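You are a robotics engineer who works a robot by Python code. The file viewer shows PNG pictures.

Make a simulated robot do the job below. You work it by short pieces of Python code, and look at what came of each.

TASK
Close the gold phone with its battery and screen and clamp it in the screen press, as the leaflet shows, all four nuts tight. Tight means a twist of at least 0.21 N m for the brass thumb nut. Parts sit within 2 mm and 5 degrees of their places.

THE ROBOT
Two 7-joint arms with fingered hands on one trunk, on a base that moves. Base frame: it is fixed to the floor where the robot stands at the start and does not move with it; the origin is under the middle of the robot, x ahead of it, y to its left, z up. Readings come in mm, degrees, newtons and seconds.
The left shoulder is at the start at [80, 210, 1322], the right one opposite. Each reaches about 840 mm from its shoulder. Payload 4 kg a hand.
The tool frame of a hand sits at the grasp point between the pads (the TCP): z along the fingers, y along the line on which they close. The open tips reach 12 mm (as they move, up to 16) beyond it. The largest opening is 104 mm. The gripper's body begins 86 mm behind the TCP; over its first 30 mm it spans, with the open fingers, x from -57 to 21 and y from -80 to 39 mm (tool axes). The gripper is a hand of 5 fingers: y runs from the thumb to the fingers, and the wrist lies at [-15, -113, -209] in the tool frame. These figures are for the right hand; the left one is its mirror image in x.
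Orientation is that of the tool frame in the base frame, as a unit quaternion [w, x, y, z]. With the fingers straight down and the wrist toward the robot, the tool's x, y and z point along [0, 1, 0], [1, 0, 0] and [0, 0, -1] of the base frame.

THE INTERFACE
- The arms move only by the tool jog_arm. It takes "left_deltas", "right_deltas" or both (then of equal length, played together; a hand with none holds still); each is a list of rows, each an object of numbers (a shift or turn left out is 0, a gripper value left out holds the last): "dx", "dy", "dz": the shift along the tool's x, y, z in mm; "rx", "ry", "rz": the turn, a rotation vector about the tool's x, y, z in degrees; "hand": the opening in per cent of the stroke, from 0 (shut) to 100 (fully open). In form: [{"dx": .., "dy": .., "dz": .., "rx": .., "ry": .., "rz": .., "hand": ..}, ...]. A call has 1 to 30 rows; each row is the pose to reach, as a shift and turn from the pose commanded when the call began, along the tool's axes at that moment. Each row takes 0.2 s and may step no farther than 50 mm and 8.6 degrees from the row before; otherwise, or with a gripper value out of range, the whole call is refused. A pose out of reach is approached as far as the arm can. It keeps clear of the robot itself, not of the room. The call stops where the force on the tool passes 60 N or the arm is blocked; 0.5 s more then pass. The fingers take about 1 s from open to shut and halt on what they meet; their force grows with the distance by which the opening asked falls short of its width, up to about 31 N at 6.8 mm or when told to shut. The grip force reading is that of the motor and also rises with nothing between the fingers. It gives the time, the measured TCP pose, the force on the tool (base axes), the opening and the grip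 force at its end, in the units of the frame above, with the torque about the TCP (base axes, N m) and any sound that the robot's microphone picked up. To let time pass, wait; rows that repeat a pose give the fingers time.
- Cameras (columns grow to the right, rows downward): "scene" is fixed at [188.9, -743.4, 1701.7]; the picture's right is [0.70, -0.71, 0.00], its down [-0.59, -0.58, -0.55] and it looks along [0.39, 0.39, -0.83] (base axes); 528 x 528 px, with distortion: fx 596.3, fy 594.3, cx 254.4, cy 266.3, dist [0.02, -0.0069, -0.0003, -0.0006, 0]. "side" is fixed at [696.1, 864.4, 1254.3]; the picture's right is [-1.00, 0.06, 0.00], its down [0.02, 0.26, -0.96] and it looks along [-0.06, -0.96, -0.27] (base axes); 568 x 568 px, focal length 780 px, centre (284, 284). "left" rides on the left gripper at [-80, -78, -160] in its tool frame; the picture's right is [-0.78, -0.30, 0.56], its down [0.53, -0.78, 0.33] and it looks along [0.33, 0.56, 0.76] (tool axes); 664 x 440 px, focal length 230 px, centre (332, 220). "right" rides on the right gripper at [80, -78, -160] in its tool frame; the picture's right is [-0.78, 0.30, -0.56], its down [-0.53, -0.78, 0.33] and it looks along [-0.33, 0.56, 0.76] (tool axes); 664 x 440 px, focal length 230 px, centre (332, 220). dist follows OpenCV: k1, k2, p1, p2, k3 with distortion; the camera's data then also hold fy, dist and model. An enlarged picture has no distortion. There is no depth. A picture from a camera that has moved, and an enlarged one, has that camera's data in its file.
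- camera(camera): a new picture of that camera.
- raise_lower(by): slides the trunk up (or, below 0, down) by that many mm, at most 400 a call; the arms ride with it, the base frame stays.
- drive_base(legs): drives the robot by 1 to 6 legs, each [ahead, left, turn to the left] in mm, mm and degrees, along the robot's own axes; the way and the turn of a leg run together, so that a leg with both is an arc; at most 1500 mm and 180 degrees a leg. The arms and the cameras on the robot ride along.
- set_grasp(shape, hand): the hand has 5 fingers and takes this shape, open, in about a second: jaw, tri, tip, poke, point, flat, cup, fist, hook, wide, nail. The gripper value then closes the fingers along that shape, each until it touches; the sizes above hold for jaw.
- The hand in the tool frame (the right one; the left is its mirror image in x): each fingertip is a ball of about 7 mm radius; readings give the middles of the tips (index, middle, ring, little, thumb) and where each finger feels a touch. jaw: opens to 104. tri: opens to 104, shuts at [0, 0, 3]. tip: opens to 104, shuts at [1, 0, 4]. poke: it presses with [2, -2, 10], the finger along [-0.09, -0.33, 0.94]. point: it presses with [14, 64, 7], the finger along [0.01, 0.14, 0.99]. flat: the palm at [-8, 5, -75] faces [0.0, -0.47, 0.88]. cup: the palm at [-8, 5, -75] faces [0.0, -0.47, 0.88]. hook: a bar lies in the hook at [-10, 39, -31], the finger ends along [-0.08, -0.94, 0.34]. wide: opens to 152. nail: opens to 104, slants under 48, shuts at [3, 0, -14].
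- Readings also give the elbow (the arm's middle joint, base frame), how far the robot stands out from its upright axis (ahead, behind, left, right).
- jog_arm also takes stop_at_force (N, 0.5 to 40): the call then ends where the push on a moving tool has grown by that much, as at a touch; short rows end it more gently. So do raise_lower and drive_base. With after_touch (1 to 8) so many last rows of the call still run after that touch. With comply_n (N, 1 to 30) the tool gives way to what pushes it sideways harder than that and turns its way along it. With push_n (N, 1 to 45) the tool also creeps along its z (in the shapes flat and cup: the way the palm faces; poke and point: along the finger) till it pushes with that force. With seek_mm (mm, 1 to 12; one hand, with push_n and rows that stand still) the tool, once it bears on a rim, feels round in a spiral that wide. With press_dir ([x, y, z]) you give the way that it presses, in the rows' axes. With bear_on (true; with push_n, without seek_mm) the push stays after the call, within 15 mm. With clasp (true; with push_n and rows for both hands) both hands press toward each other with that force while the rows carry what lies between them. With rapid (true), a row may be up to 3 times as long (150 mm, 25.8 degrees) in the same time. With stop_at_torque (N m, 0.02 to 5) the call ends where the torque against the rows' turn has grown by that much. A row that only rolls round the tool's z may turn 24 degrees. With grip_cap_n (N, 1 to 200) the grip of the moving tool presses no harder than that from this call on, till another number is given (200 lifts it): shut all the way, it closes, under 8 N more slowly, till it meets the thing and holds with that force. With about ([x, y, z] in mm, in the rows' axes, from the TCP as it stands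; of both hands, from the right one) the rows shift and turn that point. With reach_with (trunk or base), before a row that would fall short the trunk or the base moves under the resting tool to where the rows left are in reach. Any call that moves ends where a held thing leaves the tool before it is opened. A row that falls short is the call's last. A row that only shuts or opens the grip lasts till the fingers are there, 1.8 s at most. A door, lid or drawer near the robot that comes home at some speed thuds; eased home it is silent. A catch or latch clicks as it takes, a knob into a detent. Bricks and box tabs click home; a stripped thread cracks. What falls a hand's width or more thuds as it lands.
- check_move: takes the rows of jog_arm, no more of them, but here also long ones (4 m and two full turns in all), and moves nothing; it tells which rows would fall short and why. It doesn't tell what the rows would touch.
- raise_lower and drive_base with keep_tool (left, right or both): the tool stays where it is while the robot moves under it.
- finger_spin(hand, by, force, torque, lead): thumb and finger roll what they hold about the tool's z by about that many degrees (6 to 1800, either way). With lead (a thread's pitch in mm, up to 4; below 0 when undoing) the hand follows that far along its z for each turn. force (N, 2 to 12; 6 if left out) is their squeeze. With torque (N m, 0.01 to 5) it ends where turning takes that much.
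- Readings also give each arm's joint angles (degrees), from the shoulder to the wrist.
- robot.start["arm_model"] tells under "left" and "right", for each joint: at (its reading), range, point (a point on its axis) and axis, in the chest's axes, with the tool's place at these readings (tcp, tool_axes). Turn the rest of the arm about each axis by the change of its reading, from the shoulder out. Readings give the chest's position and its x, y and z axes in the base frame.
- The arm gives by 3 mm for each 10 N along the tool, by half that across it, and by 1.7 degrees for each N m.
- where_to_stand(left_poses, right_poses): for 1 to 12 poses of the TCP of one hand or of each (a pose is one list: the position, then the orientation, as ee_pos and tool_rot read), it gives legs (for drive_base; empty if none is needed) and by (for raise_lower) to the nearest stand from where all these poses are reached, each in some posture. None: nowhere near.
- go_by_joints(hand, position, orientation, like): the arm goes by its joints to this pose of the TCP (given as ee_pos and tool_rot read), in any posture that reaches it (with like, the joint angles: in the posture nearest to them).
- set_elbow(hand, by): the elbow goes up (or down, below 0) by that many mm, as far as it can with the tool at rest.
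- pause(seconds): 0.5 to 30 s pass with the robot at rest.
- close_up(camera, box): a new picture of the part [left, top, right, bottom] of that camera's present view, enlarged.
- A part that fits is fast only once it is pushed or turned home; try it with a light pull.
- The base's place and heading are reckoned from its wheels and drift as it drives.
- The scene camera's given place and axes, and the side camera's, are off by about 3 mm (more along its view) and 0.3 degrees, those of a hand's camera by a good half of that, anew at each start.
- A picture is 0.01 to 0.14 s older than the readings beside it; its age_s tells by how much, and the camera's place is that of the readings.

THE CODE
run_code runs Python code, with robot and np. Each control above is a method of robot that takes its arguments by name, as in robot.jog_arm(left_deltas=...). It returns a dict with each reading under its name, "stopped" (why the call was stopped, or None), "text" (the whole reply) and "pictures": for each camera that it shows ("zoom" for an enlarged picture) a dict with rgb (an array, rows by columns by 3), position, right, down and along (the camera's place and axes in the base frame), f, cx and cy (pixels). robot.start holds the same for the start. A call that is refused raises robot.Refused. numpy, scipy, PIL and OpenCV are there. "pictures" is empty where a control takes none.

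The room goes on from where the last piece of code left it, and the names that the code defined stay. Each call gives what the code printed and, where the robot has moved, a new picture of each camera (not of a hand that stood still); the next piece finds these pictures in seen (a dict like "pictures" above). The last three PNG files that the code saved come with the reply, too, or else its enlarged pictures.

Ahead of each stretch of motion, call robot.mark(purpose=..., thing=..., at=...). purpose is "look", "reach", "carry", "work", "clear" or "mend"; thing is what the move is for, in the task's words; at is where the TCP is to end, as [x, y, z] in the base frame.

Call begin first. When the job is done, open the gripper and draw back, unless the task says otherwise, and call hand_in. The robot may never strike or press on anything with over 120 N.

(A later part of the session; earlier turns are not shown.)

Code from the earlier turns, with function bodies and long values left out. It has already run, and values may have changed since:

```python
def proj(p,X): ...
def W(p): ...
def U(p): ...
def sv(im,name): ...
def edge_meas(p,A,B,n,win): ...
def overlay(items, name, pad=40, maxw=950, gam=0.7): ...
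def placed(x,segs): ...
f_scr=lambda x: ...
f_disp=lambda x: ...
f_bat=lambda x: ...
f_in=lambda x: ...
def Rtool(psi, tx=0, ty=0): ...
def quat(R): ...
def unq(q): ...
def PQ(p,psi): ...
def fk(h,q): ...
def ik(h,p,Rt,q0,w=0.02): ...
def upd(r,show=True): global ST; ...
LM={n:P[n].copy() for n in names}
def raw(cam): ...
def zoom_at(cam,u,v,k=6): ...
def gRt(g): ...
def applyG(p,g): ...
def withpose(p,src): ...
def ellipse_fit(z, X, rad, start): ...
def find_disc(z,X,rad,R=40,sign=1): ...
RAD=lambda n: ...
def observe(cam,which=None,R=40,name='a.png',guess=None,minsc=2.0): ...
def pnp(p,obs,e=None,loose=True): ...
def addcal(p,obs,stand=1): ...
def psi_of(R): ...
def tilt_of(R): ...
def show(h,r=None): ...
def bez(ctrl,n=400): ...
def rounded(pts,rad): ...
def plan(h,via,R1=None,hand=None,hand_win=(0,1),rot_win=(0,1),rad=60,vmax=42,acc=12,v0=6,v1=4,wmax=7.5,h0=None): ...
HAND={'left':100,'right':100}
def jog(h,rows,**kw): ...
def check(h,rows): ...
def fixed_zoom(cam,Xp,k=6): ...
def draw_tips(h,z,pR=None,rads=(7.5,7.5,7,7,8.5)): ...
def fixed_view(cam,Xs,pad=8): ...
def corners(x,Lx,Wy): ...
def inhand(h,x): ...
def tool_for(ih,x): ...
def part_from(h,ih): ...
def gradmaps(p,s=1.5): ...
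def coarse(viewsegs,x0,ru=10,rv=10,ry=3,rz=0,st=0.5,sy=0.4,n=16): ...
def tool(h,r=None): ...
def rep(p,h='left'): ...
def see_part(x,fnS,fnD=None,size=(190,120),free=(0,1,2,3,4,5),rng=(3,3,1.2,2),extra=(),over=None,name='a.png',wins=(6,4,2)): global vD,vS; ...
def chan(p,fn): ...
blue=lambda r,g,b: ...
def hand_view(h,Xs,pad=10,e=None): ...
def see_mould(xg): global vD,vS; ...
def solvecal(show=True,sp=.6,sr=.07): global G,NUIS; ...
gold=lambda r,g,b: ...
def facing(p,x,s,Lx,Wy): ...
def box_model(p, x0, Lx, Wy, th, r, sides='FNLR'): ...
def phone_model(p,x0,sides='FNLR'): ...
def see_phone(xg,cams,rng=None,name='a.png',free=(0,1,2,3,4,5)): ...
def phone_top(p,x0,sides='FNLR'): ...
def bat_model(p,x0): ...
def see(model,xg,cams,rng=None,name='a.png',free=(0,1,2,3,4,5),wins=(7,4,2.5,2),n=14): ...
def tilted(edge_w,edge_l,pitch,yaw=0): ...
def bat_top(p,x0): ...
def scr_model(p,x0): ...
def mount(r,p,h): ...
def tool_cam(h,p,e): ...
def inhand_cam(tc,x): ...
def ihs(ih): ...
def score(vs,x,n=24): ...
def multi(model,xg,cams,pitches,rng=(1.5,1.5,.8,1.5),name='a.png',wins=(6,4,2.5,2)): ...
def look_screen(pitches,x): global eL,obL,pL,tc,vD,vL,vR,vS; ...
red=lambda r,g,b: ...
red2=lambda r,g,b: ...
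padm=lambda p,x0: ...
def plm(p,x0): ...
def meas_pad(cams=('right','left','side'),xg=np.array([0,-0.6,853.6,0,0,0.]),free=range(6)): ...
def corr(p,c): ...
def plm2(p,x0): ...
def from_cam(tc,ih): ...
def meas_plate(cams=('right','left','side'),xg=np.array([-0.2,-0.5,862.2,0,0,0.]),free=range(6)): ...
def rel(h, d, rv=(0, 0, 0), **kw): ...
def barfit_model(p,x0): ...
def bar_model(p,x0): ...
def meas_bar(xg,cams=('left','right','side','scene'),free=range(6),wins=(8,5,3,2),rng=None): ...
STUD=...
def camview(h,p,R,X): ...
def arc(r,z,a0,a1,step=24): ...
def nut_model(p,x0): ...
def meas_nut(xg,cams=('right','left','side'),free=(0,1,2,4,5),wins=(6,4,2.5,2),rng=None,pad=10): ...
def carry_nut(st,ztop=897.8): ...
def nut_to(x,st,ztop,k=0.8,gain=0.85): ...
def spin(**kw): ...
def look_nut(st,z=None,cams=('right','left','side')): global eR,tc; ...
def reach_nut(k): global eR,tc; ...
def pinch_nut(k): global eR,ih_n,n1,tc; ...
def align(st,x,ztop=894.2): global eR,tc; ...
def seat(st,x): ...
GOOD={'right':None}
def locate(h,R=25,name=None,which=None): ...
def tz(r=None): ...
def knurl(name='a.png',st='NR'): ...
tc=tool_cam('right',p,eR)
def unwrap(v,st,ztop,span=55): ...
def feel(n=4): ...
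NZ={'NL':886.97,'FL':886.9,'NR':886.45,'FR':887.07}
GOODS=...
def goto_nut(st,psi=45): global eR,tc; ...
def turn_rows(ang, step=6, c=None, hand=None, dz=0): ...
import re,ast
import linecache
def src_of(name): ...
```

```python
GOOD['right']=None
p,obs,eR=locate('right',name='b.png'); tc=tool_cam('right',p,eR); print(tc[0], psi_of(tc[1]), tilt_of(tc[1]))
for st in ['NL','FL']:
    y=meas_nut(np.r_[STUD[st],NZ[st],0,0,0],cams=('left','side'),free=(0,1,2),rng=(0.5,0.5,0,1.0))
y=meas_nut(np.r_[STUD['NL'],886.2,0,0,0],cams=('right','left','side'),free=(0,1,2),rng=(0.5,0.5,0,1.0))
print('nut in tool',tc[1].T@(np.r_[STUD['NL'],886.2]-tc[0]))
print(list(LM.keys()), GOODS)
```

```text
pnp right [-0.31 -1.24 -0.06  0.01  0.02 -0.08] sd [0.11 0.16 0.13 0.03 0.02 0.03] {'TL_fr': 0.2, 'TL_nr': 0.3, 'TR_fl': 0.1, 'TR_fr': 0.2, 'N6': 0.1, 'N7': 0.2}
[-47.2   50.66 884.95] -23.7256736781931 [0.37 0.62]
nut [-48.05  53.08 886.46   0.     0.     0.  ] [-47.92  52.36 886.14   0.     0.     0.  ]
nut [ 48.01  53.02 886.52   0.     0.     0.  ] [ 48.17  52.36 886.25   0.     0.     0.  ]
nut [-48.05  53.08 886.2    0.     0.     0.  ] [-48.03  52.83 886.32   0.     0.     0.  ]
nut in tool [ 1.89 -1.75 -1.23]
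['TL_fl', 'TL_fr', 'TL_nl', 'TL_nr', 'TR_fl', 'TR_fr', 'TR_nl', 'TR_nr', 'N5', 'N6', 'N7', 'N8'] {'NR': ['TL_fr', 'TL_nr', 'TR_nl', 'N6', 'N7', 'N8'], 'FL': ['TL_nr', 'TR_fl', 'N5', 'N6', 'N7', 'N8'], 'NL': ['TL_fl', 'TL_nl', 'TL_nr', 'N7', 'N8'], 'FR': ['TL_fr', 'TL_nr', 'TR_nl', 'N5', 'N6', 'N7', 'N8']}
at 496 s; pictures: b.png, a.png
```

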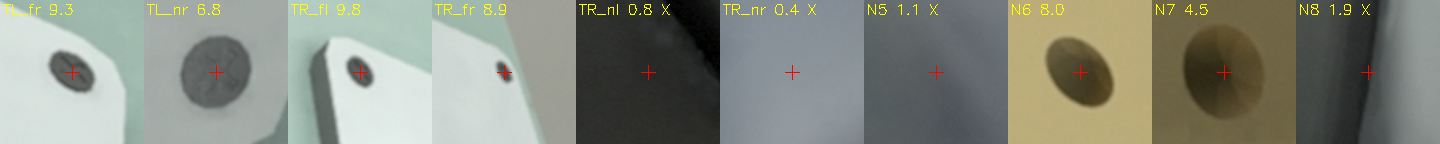

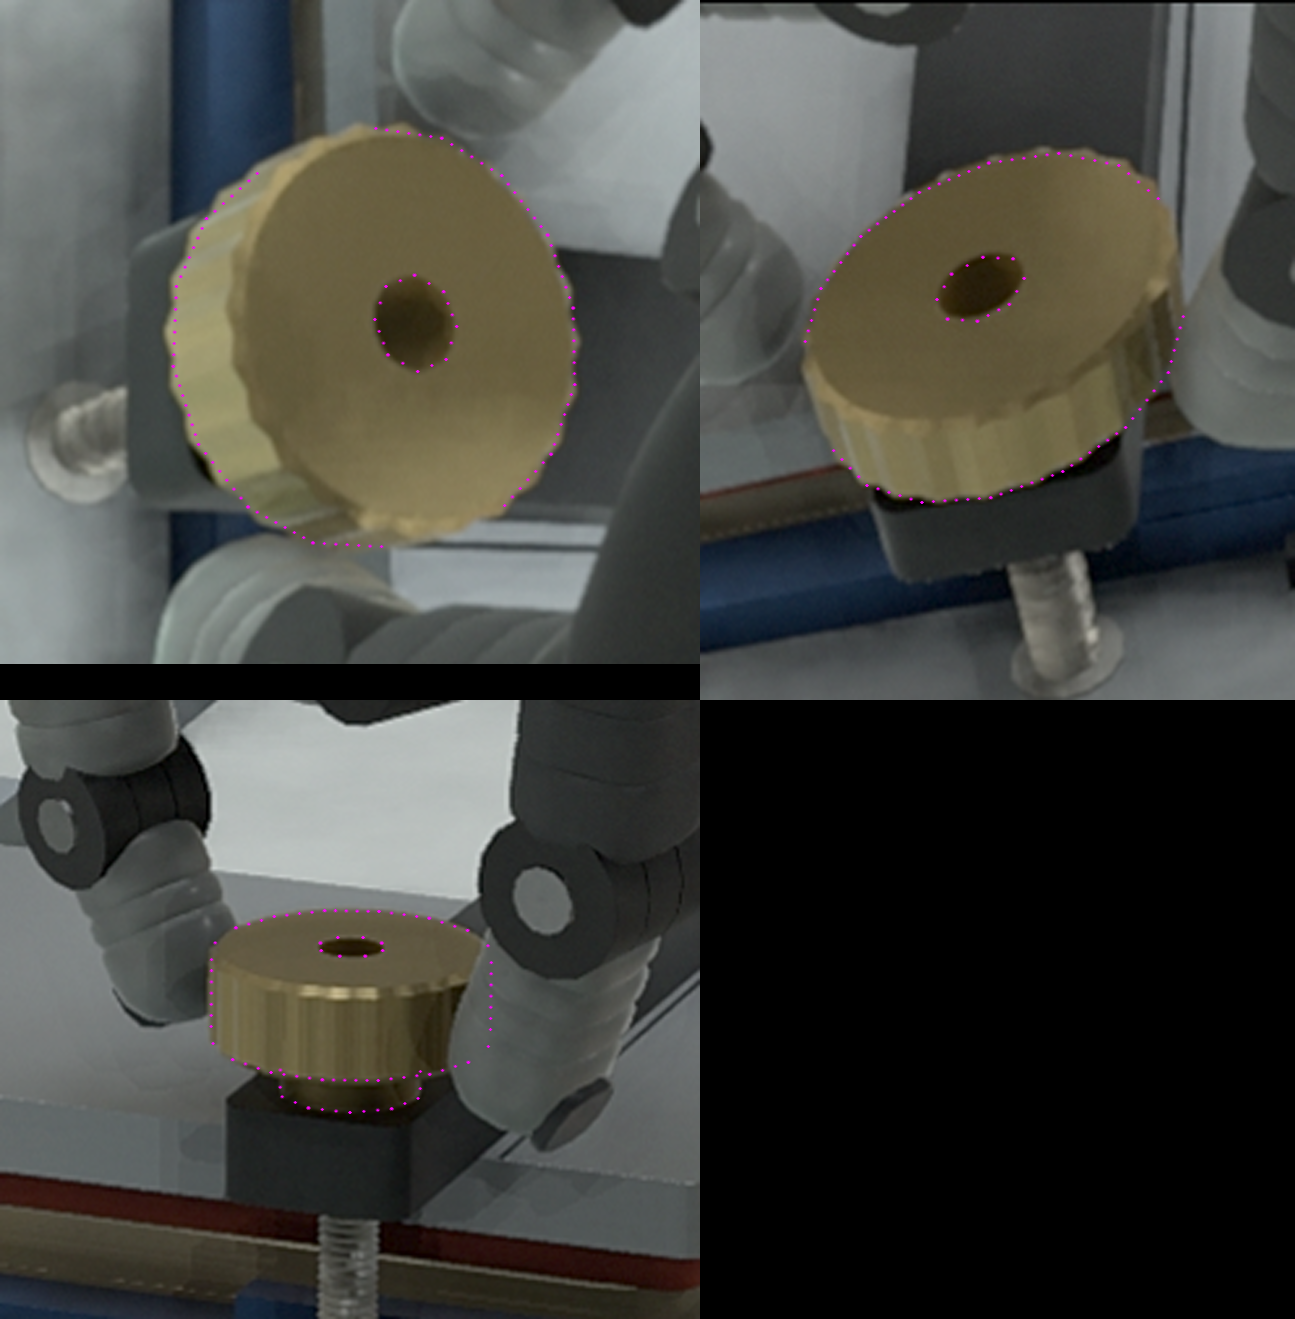

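```python
print(GOOD.get('left'))
p,obs,eL=locate('left',name='b.png')
def heights(sts=('NL','FL','NR','FR'),cams=(('side',),('left',))):
    for st in sts:
        for c in cams:
            try:
                print(st,c,end=' '); meas_nut(np.r_[STUD[st],NZ[st],0,0,0],cams=c,free=(0,2) if c==('side',) else (2,),rng=(0,0,0,0.6))
            except Exception as e: print('fail',e)
heights()
```

```text
None
pnp left [-0.4  -0.17 -0.46  0.02 -0.   -0.05] sd [0.25 0.13 0.08 0.02 0.04 0.02] {'TL_fl': 0.1, 'TL_nr': 0.3, 'TR_fl': 0.1, 'TR_fr': 0.1, 'N5': 0.1, 'N6': 0.2, 'N7': 0.3}
NL ('side',) nut [-48.05  53.08 886.46   0.     0.     0.  ] [-48.11  53.08 886.36   0.     0.     0.  ]
NL ('left',) nut [-48.05  53.08 886.46   0.     0.     0.  ] [-48.05  53.08 886.42   0.     0.     0.  ]
FL ('side',) nut [ 48.01  53.02 886.52   0.     0.     0.  ] [ 47.92  53.02 886.47   0.     0.     0.  ]
FL ('left',) nut [ 48.01  53.02 886.52   0.     0.     0.  ] [ 48.01  53.02 886.39   0.     0.     0.  ]
NR ('side',) nut [-48.   -53.05 886.45   0.     0.     0.  ] [-48.19 -53.05 886.32   0.     0.     0.  ]
NR ('left',) nut [-48.   -53.05 886.45   0.     0.     0.  ] [-48.   -53.05 886.96   0.     0.     0.  ]
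FR ('side',) nut [ 48.04 -53.05 886.3    0.     0.     0.  ] [ 47.94 -53.05 886.24   0.     0.     0.  ]
FR ('left',) nut [ 48.04 -53.05 886.3    0.     0.     0.  ] [ 48.04 -53.05 886.23   0.     0.     0.  ]
at 496 s; pictures: b.png, a.png
```

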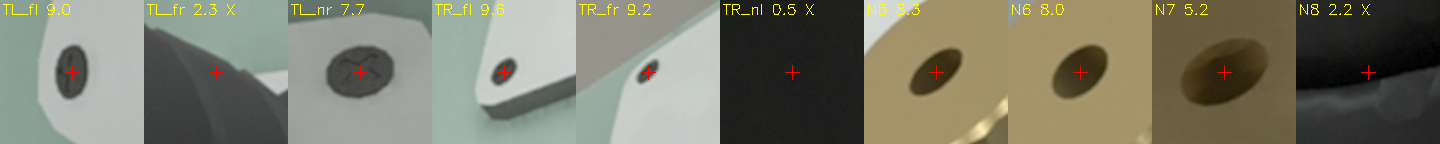

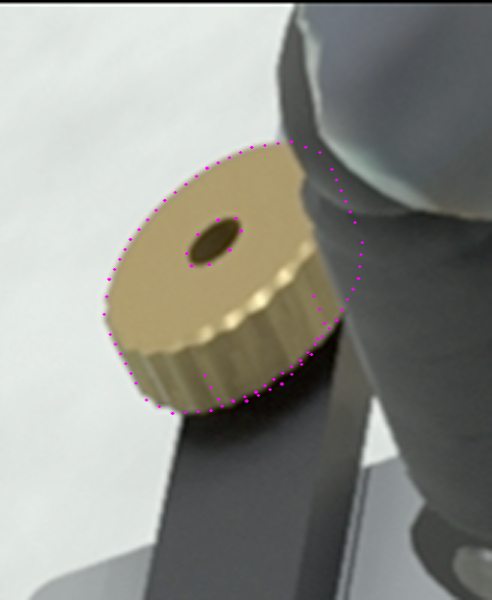

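```python
NZ.update(NL=886.36,FL=886.47,NR=886.35,FR=886.25)
for st,n in dict(FR='N5',FL='N6',NL='N7',NR='N8').items(): LM[n]=W(np.r_[STUD[st],NZ[st]])
Rg=Rtool(52,-0.4,0)
robot.mark(purpose='reach',thing='brass thumb nut',at=rep(np.r_[STUD['NL'],885.5],'right'))
q0,_=tool('right')
HAND['right']=34
via=[np.r_[-47.5,53.2,915]]
rows=plan('right',[np.r_[q0[:2],900],via[0]],Rg,hand=45,hand_win=(0,0.3),rot_win=(0.05,1.0),rad=5,vmax=8,acc=4,v0=3,v1=2,wmax=8); print(len(rows)); print(rows[:3])
print(robot.check_move(right_deltas=rows)['text'][:200])
r=jog('right',rows)
r=upd(robot.set_grasp(shape='tri',hand='right')); show('right'); HAND['right']=100
GOOD['right']=None
p,obs,eR=locate('right',name='b.png'); tc=tool_cam('right',p,eR); print(tc[0], psi_of(tc[1]), tilt_of(tc[1]))
```

```text
11
[{'dx': 0.047, 'dy': 0.009, 'dz': -3.971, 'rx': 0.012, 'ry': -0.012, 'rz': -3.996, 'hand': 38.79}, {'dx': 0.086, 'dy': 0.016, 'dz': -7.225, 'rx': 0.033, 'ry': -0.035, 'rz': -11.354, 'hand': 42.72}, {'dx': 0.118, 'dy': 0.022, 'dz': -9.89, 'rx': 0.055, 'ry': -0.058, 'rz': -18.711, 'hand': 45.0}]
every row is in reach
right fingertips at the last pose, as now bent (base frame): [[602.0, -284.0, 910.0], [581.0, -305.0, 961.0], [585.0, -321.0, 970.0], [588.0, -331.0, 976.0], [558.0, -306.0, 911.
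right t 498.3 tcp [-48.33  53.28 915.01] psi 52.23 tilt [0.4  0.54] F [ 0.18  0.31 -0.4 ] T [ 0.   -0.01  0.02] gap 46.2 grip 0.0 stop None
   tips [[-0.4, 31.0, 4.0], [-9.2, -4.4, -47.6], [-25.4, -7.2, -54.9], [-36.6, -8.9, -62.3], [0.3, -30.7, 3.0]] q [-3.0, 5.9, -31.9, 100.8, 14.0, -69.6, -17.3] {}
    ["right joints allow a turn about the tool's z of: [110.0, -190.0]"]
right t 499.2 tcp [-48.69  53.11 915.51] psi 52.23 tilt [0.39 0.42] F [-0.   -0.22 -0.4 ] T [-0.04  0.02  0.03] gap 94.2 grip 0.1 stop None
   tips [[9.2, 58.7, 3.1], [-8.9, 55.4, 4.2], [-25.4, -7.2, -54.9], [-36.6, -8.9, -62.3], [0.0, -58.9, 2.3]] q [-3.0, 5.9, -31.9, 100.9, 14.0, -69.7, -17.1] {}
pnp right [ 1.01  0.12 -0.54  0.02  0.06  0.08] sd [0.18 0.15 0.08 0.02 0.04 0.02] {'TL_fl': 0.1, 'TL_nl': 0.1, 'TL_nr': 0.1, 'N5': 0.1, 'N7': 0.4, 'N8': 0.2}
[-48.7   53.25 915.03] 52.09670149052325 [0.38 0.53]
at 505 s; pictures: scene, right, side, b.png
```

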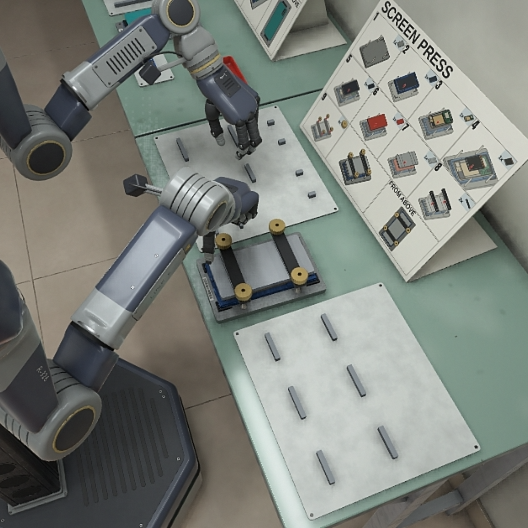

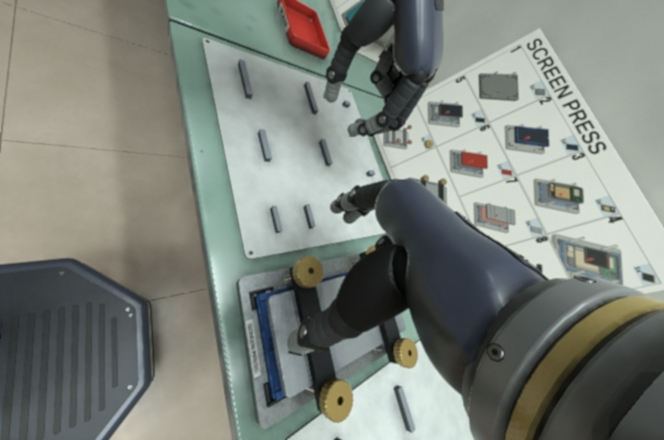

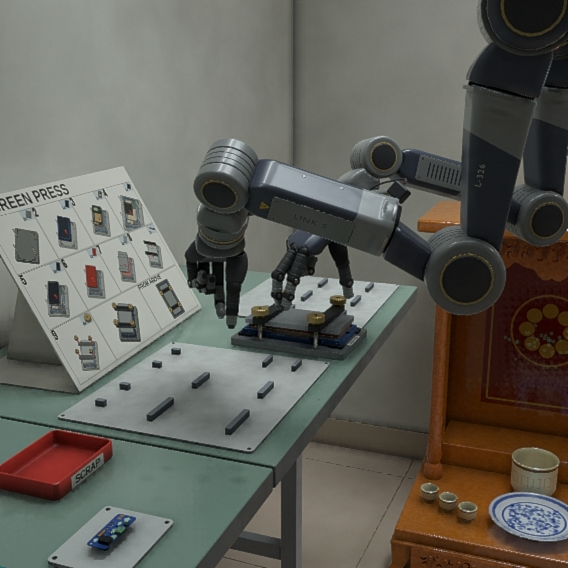

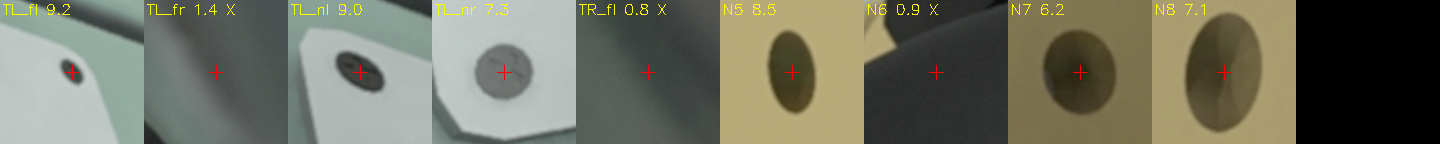

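```python
NIT=np.array([0.3,0.8,0])
Rg=Rtool(52,-0.4,0)
pg=np.r_[(np.r_[STUD['NL'],0]-Rg@NIT)[:2],885.6]
q0,_=tool('right'); off=q0-tc[0]
rows=plan('right',[pg+off],Rg,hand=37,hand_win=(0,0.5),rot_win=(0,0.5),rad=5,vmax=7,acc=3,v0=2,v1=2,wmax=8); print(len(rows))
r=jog('right',rows)
GOOD['right']=GOODS['NL']
y=look_nut('NL',886.36)
print('nut in tool',tc[1].T@(np.r_[STUD['NL'],886.36]-tc[0]))
```

```text
6
right t 508.4 tcp [-49.9   51.95 884.91] psi 52.07 tilt [ 0.11 -0.01] F [-0.31 -0.04 -0.9 ] T [-0.    0.01  0.01] gap 37.1 grip 0.1 stop None
   tips [[7.8, 24.7, 3.5], [-9.2, 25.0, 3.1], [-24.8, -6.5, -56.1], [-35.7, -8.0, -61.8], [0.4, -24.4, 2.6]] q [-2.9, 4.4, -31.7, 96.6, 13.7, -64.8, -18.9] {}
    ["right joints allow a turn about the tool's z of: [200.0, -180.0]"]
pnp right [ 0.14 -0.59 -0.1   0.01  0.04 -0.02] sd [0.16 0.13 0.09 0.02 0.04 0.02] {'TL_fl': 0.2, 'TL_nl': 0.1, 'TL_nr': 0.1, 'N7': 0.3, 'N8': 0.3}
[-48.77  52.32 885.54] 52.02837327931771 [0.12 0.07]
nut [-48.05  53.08 886.36   0.     0.     0.  ] [-48.13  53.39 886.37   0.    -0.84   0.27]
nut in tool [-0.1   1.05 -0.82]
at 508 s; pictures: scene, right, side, a.png
```

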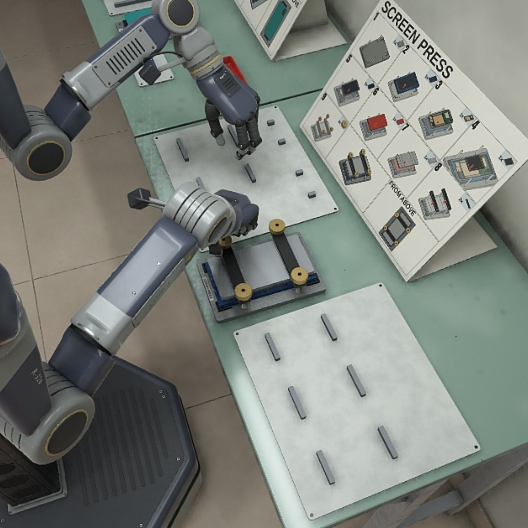

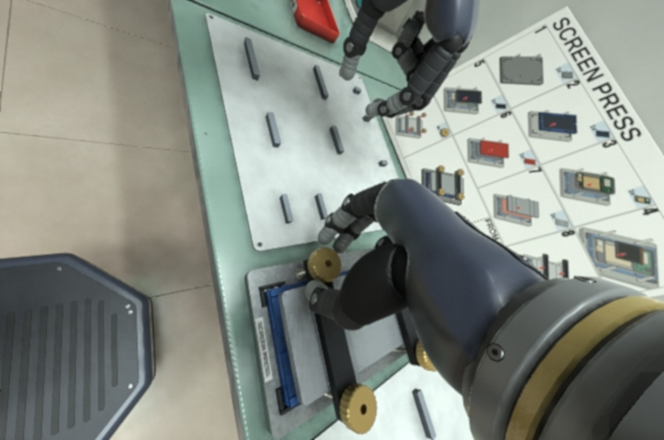

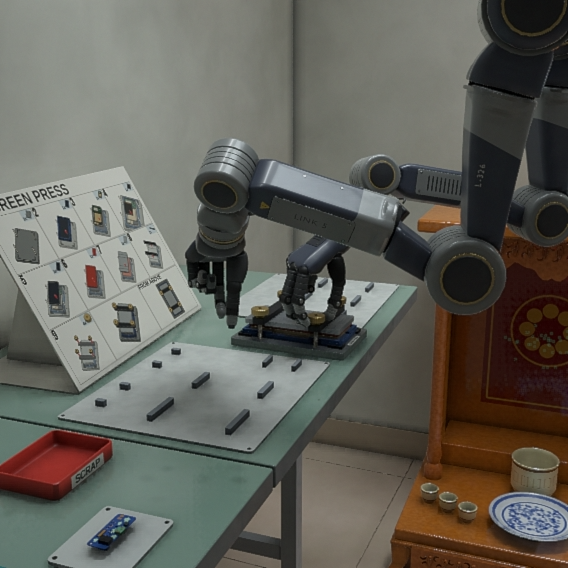

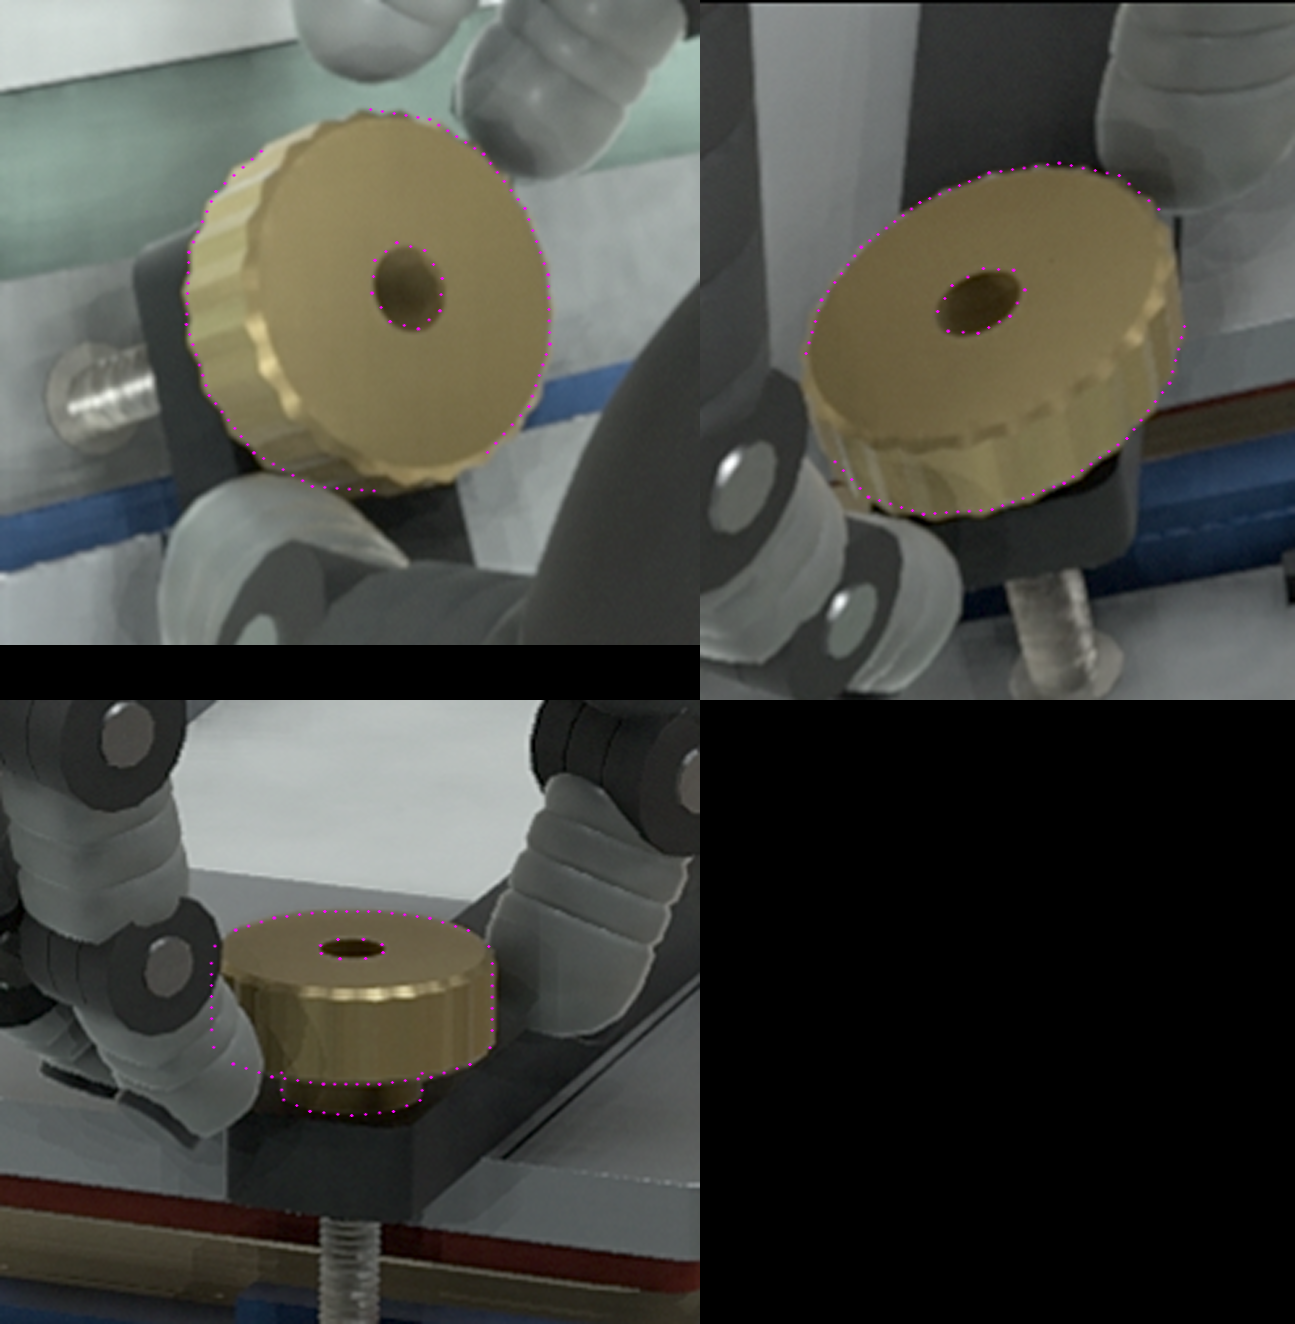

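```python
robot.mark(purpose='work',thing='brass thumb nut',at=rep(np.r_[STUD['NL'],885.5],'right'))
r=jog('right',[dict(hand=15)],grip_cap_n=200)
y=look_nut('NL',886.36)
print('nut in tool',tc[1].T@(np.r_[STUD['NL'],886.36]-tc[0]))
```

```text
right t 509.7 tcp [-50.53  52.09 884.61] psi 52.23 tilt [0.01 0.11] F [-1.79 -1.56 -0.2 ] T [-0.02 -0.01  0.13] gap 19.4 grip 24.6 stop None
   tips [[7.9, 16.1, 3.0], [-9.7, 16.3, 2.6], [-25.2, -6.9, -60.4], [-35.7, -7.0, -67.8], [-1.6, -16.5, 1.3]] q [-2.8, 4.3, -31.7, 96.5, 13.8, -64.8, -19.1] {'right_touch': [[6.6, 12.5, 2.5], [-8.6, 11.5, 3.2], None, None, [0.5, -12.9, 2.0]]}
    ["right joints allow a turn about the tool's z of: [200.0, -180.0]"]
pnp right [-0.05  0.84 -0.29 -0.06 -0.01  0.05] sd [0.16 0.13 0.09 0.02 0.04 0.02] {'TL_fl': 0.2, 'TL_nl': 0.1, 'TL_nr': 0.1, 'N7': 0.4, 'N8': 0.3}
[-49.22  52.62 885.14] 52.17313044813 [0.09 0.07]
nut [-48.05  53.08 886.36   0.     0.     0.  ] [-47.96  53.22 886.25   0.    -1.29   0.67]
nut in tool [-0.64  1.08 -1.21]
at 510 s; pictures: scene, right, side, a.png
```

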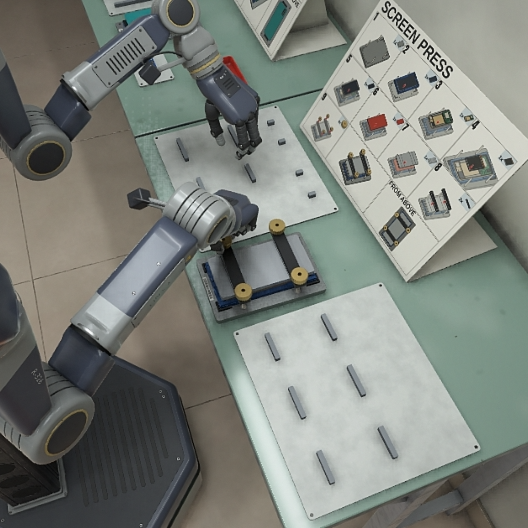

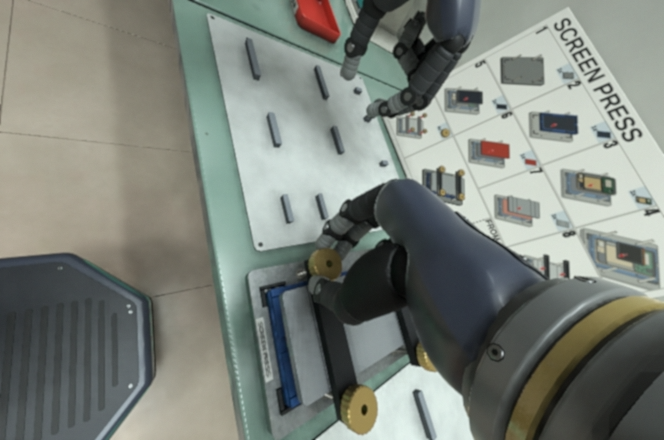

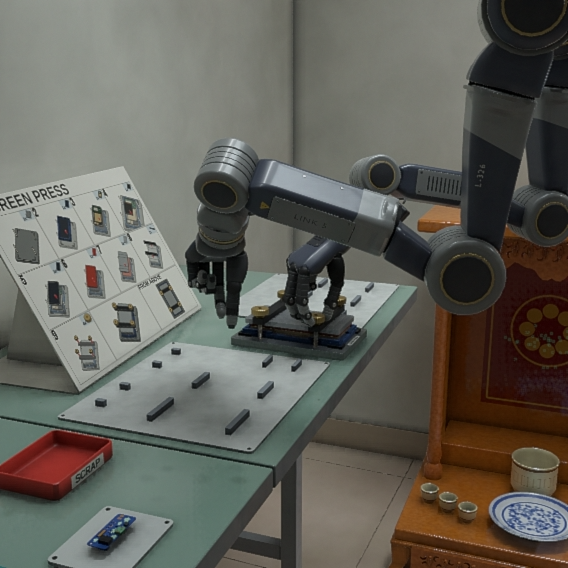

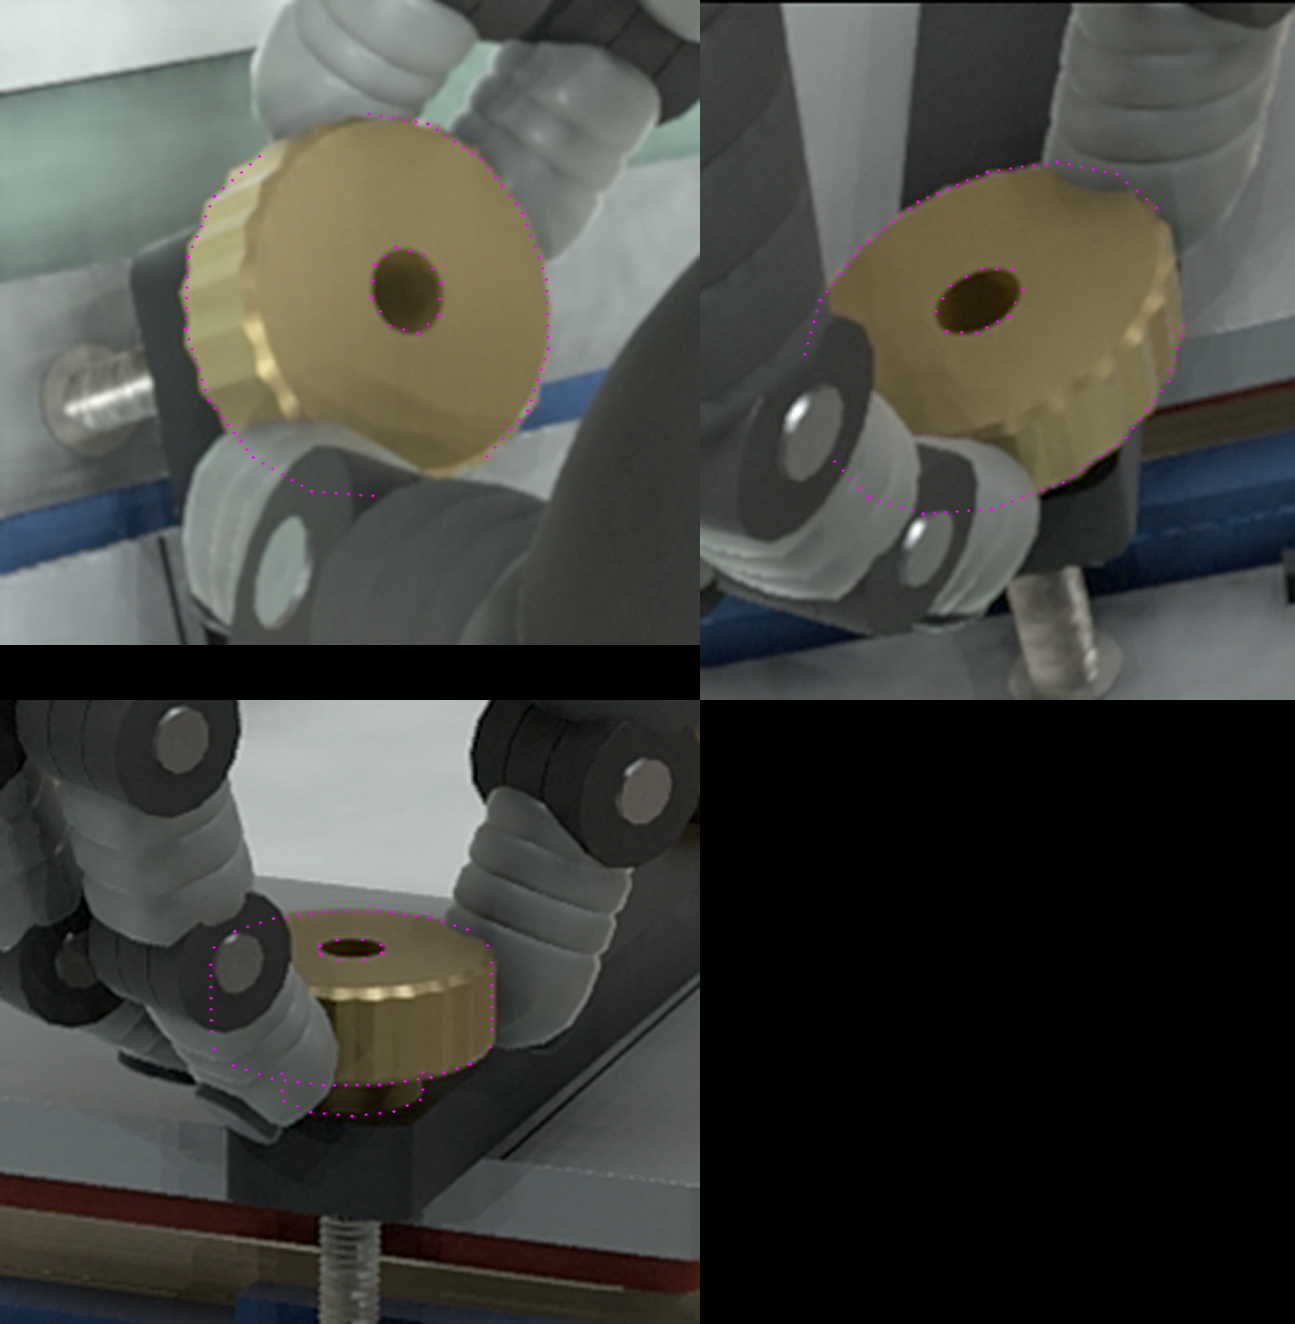

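```python
def tz(n=3):
    out=[]
    for i in range(n):
        r=upd(robot.jog_arm(right_deltas=[{}])) if False else upd(robot.pause(seconds=0.5))
        out.append(r['right_wrist_torque'][2])
    return out
print(tz(2))
cN=np.r_[STUD['NL'],0]
rows=turn_rows(40,step=4,c=cN)
r=jog('right',rows,stop_at_torque=0.2)
print(tz(2))
y=look_nut('NL',886.3)
print('nut in tool',tc[1].T@(np.r_[STUD['NL'],886.36]-tc[0]))
```

```text
[0.08, 0.03]
right t 514.4 tcp [-48.86  54.58 885.91] psi 19.43 tilt [0.19 0.17] F [-1.79  0.45  0.3 ] T [ 0.01 -0.02  0.22] gap 20.0 grip 18.1 stop stopped in row 9 (right hand): the torque grew by the amount asked; the commanded pose is now the measured one
   tips [[9.0, 14.0, 2.8], [-8.0, 16.6, 4.4], [-24.7, -4.3, -65.7], [-36.8, -4.7, -70.6], [-1.8, -17.8, 2.1]] q [-11.1, 3.6, -36.2, 97.4, -15.7, -67.3, 30.1] {'right_touch': [[7.4, 10.8, 3.1], [-5.6, 12.4, 3.5], None, None, [-0.8, -12.4, 2.2]]}
    ["right joints allow a turn about the tool's z of: [160.0, -210.0]", 'stopped in row 9 (right hand): the torque grew by the amount asked; the commanded pose is now the measured one']
[0.21, 0.14]
pnp right [ 0.26  0.89  0.39  0.16  0.07 -0.05] sd [0.43 0.61 0.35 0.18 0.11 0.04] {'TL_nr': 0.0, 'N7': 0.0, 'N8': 0.0}
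[-49.41  55.6  885.7 ] 19.51448388763929 [0.29 0.33]
nut [-48.05  53.08 886.3    0.     0.     0.  ] [-48.07  53.04 886.39   0.    -0.98  -0.13]
nut in tool [-2.83  0.45 -0.67]
at 515 s; pictures: scene, right, side, a.png
```

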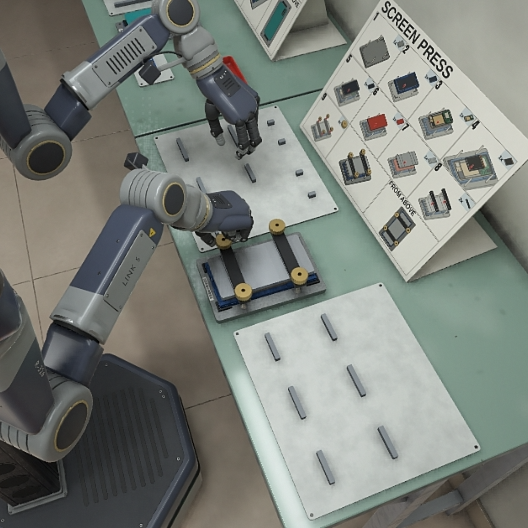

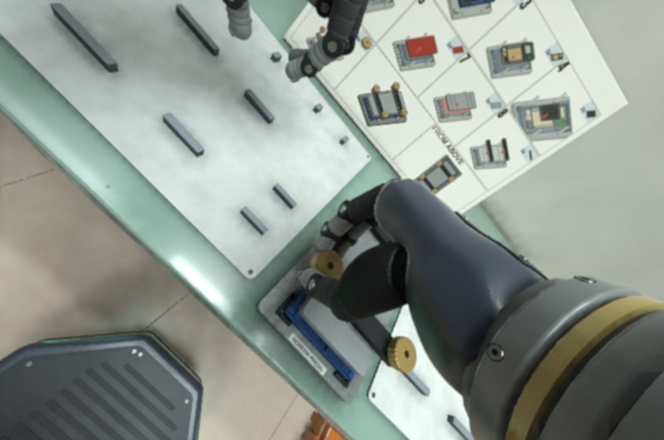

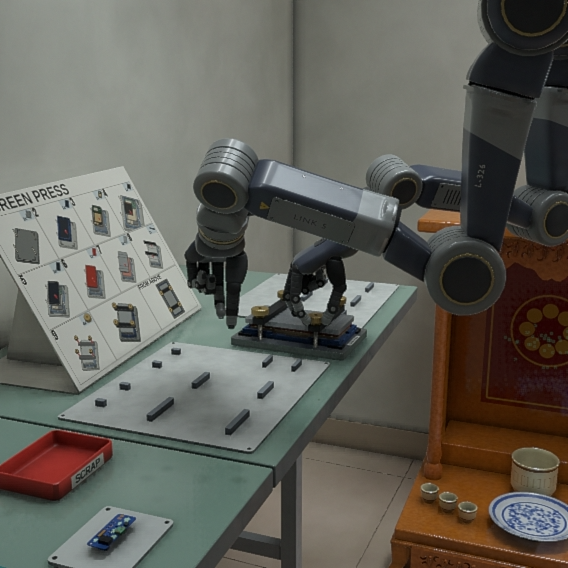

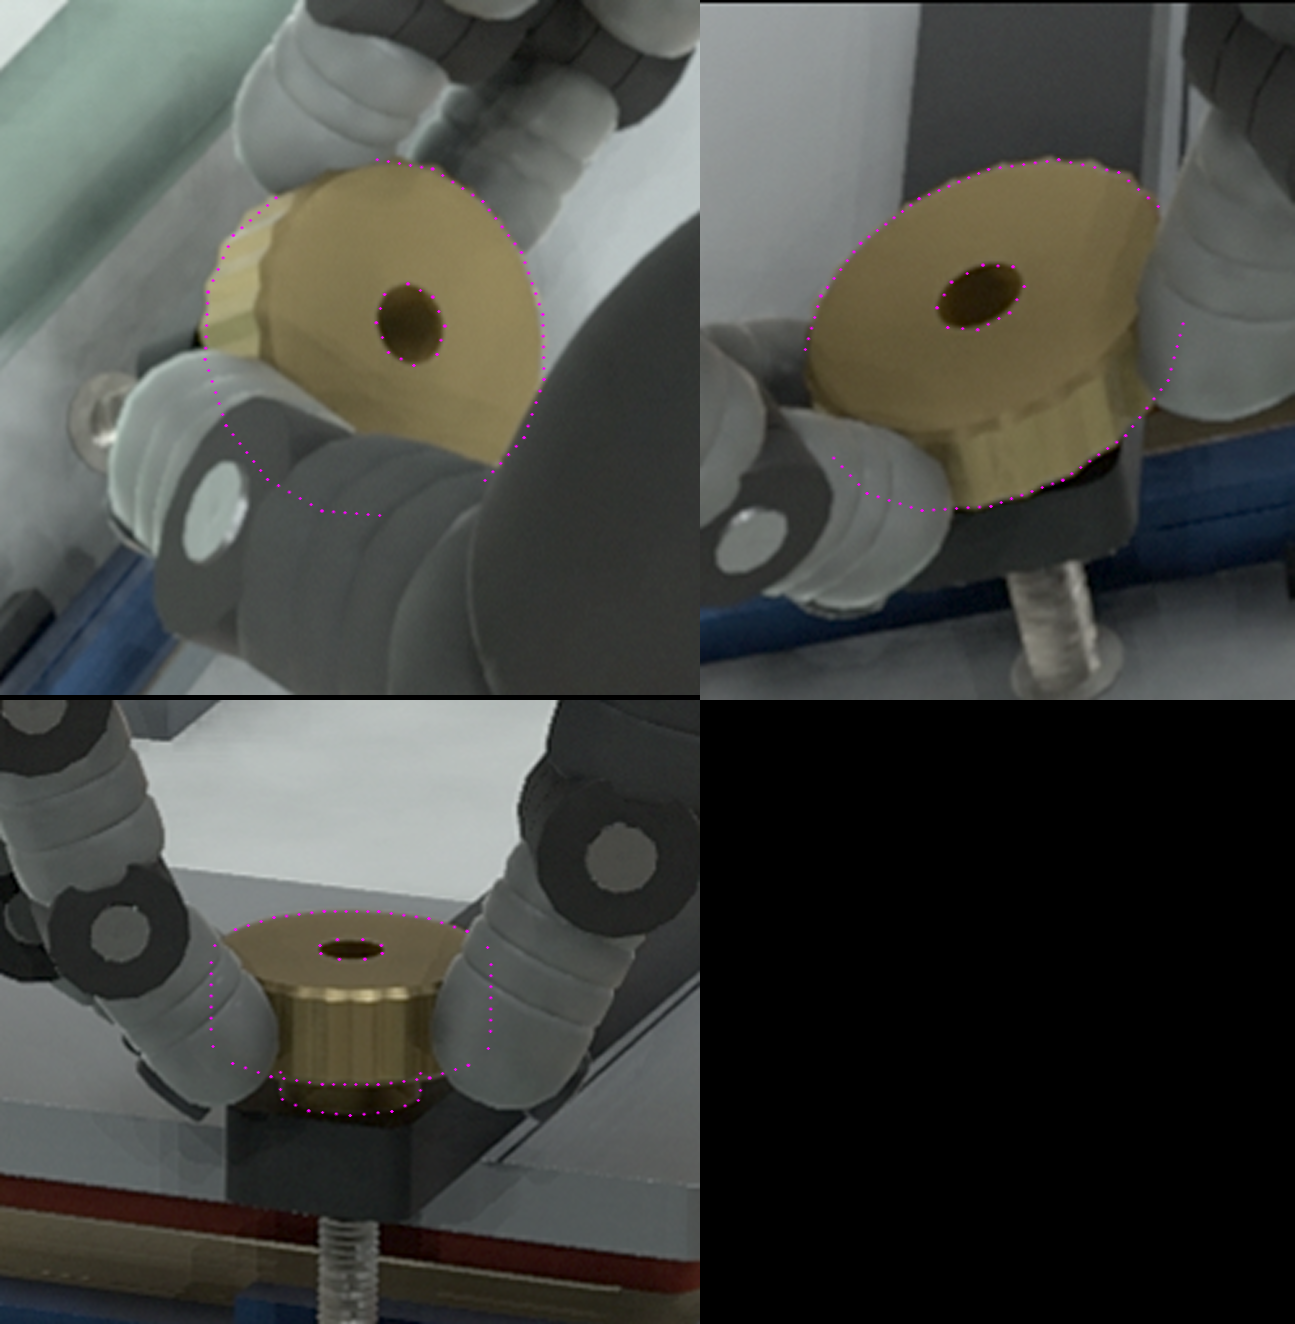

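```python
def knurl(cam,st,z,e=None,R=13.6,show_=False):
    # phase of the knurl from the brightness round the top's rim
    cs=[np.r_[STUD[st],z]+[a,b,c] for a in(-17,17) for b in(-17,17) for c in(3,-22)]
    v=hand_view(cam,cs,pad=3,e=e) if cam in('left','right') else fixed_view(cam,cs,pad=10)
    return v
```

```text
at 515 s; pictures: none, as the robot has not moved
```

```python
from scipy import ndimage as ndi
def unwrap(v,c,R=13.8,zs=np.arange(1.5,-11,-0.1),azr=85):
    # the nut's side, unrolled: columns are azimuth (press frame, deg), rows height
    cam=U(v['position'])-c; az0=np.degrees(np.arctan2(cam[1],cam[0]))
    az=np.arange(np.round(az0-azr),np.round(az0+azr),0.25)
    A,Z=np.meshgrid(np.radians(az),zs)
    X=np.stack([c[0]+R*np.cos(A),c[1]+R*np.sin(A),c[2]+Z],-1).reshape(-1,3)
    uv=proj(v,W(X))-0.5
    im=np.stack([ndi.map_coordinates(v['rgb'][...,k].astype(float),[uv[:,1],uv[:,0]],order=1,mode='nearest') for k in range(3)],-1).reshape(*A.shape,3)
    return az,im
def rim(v,c,z=-0.6,rs=np.arange(16.5,11,-0.04)):
    az=np.arange(0,360,0.25); A,Rr=np.meshgrid(np.radians(az),rs)
    X=np.stack([c[0]+Rr*np.cos(A),c[1]+Rr*np.sin(A),c[2]+z+0*A],-1).reshape(-1,3)
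    uv=proj(v,W(X))-0.5
    return np.stack([ndi.map_coordinates(v['rgb'][...,k].astype(float),[uv[:,1],uv[:,0]],order=1,mode='nearest') for k in range(3)],-1).reshape(*A.shape,3)
KN=[]
def knurl_rec(c,tag=''):
    KN.append((tag,[rim(v,np.array(c[:3])) for v in VS[:2]],unwrap(VS[2],np.array(c[:3]))))
def knurl_show(idx,name='k.png'):
    out=[]
    for cam in (0,1):
        for i in idx: out.append(KN[i][1][cam]); out.append(np.zeros((3,1440,3)))
    for i in idx:
        im=KN[i][2][1]; out.append(np.pad(im,((0,3),(0,1440-im.shape[1]),(0,0))))
    im=(255*(np.vstack(out)/255.)**0.7).astype(np.uint8).copy()
    for a in range(0,1440,60): im[:6,a]=(255,0,0)
    sv(im,name)
knurl_rec(y,'NL a'); knurl_show([0])
```

```text
at 515 s; pictures: k.png
```

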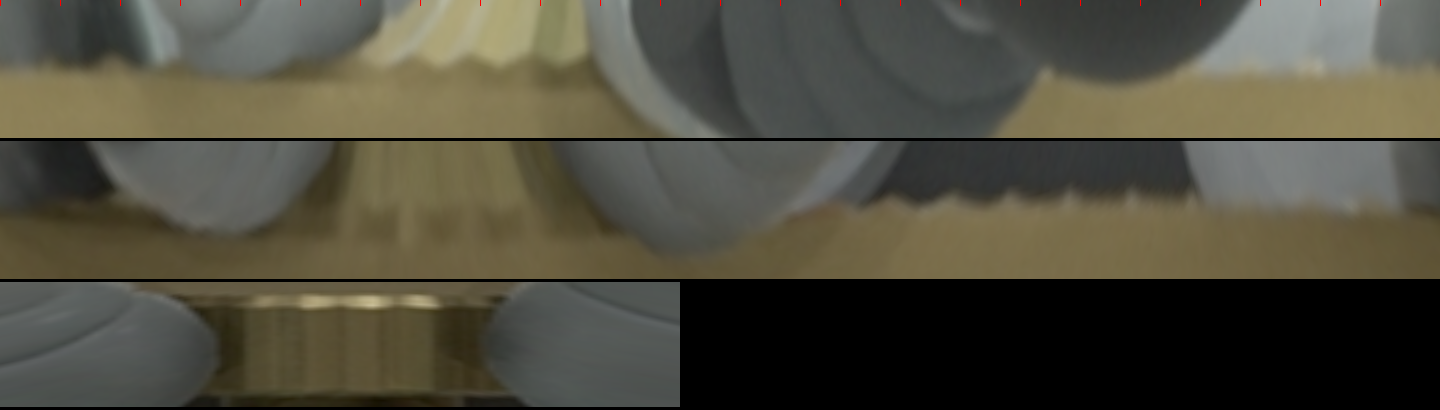

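```python
GOOD['right']=None
rows=[dict(hand=0)]+turn_rows(12,step=4,c=cN,hand=0)
r=jog('right',rows,stop_at_torque=0.2)
print(tz(2))
y=look_nut('NL',886.3)
print('nut in tool',tc[1].T@(np.r_[STUD['NL'],886.36]-tc[0]))
knurl_rec(y,'NL b'); knurl_show([0,1])
```

```text
right t 516.7 tcp [-42.18  57.76 887.21] psi 7.43 tilt [1.04 0.48] F [10.89  7.07  0.7 ] T [0.03 0.01 0.14] gap 4.7 grip 30.7 stop None
   tips [[11.8, 5.6, 1.7], [-9.3, 9.9, 3.4], [-24.7, -4.3, -65.7], [-36.8, -4.7, -70.6], [13.8, 3.3, -3.1]] q [-14.9, 6.3, -37.8, 95.2, -23.4, -73.0, 47.6] {'right_touch': [None, [-8.0, 6.4, 3.1], None, None, None]}
    ["right joints allow a turn about the tool's z of: [150.0, -230.0]"]
[0.13, 0.13]
pnp right [-2.23  0.34  1.4   0.12  0.47 -0.26] sd [0.54 0.23 0.17 0.04 0.11 0.05] {'TL_fr': 0.2, 'TL_nr': 0.2, 'TR_nl': 2.7, 'N8': 1.1}
[-41.85  57.98 886.33] 7.470820722269605 [1.49 0.16]
nut [-48.05  53.08 886.3    0.     0.     0.  ] [-49.49  53.53 886.83   0.    -0.75  -0.53]
nut in tool [-4.05 -6.78 -0.2 ]
at 518 s; pictures: scene, right, side, a.png, k.png
```

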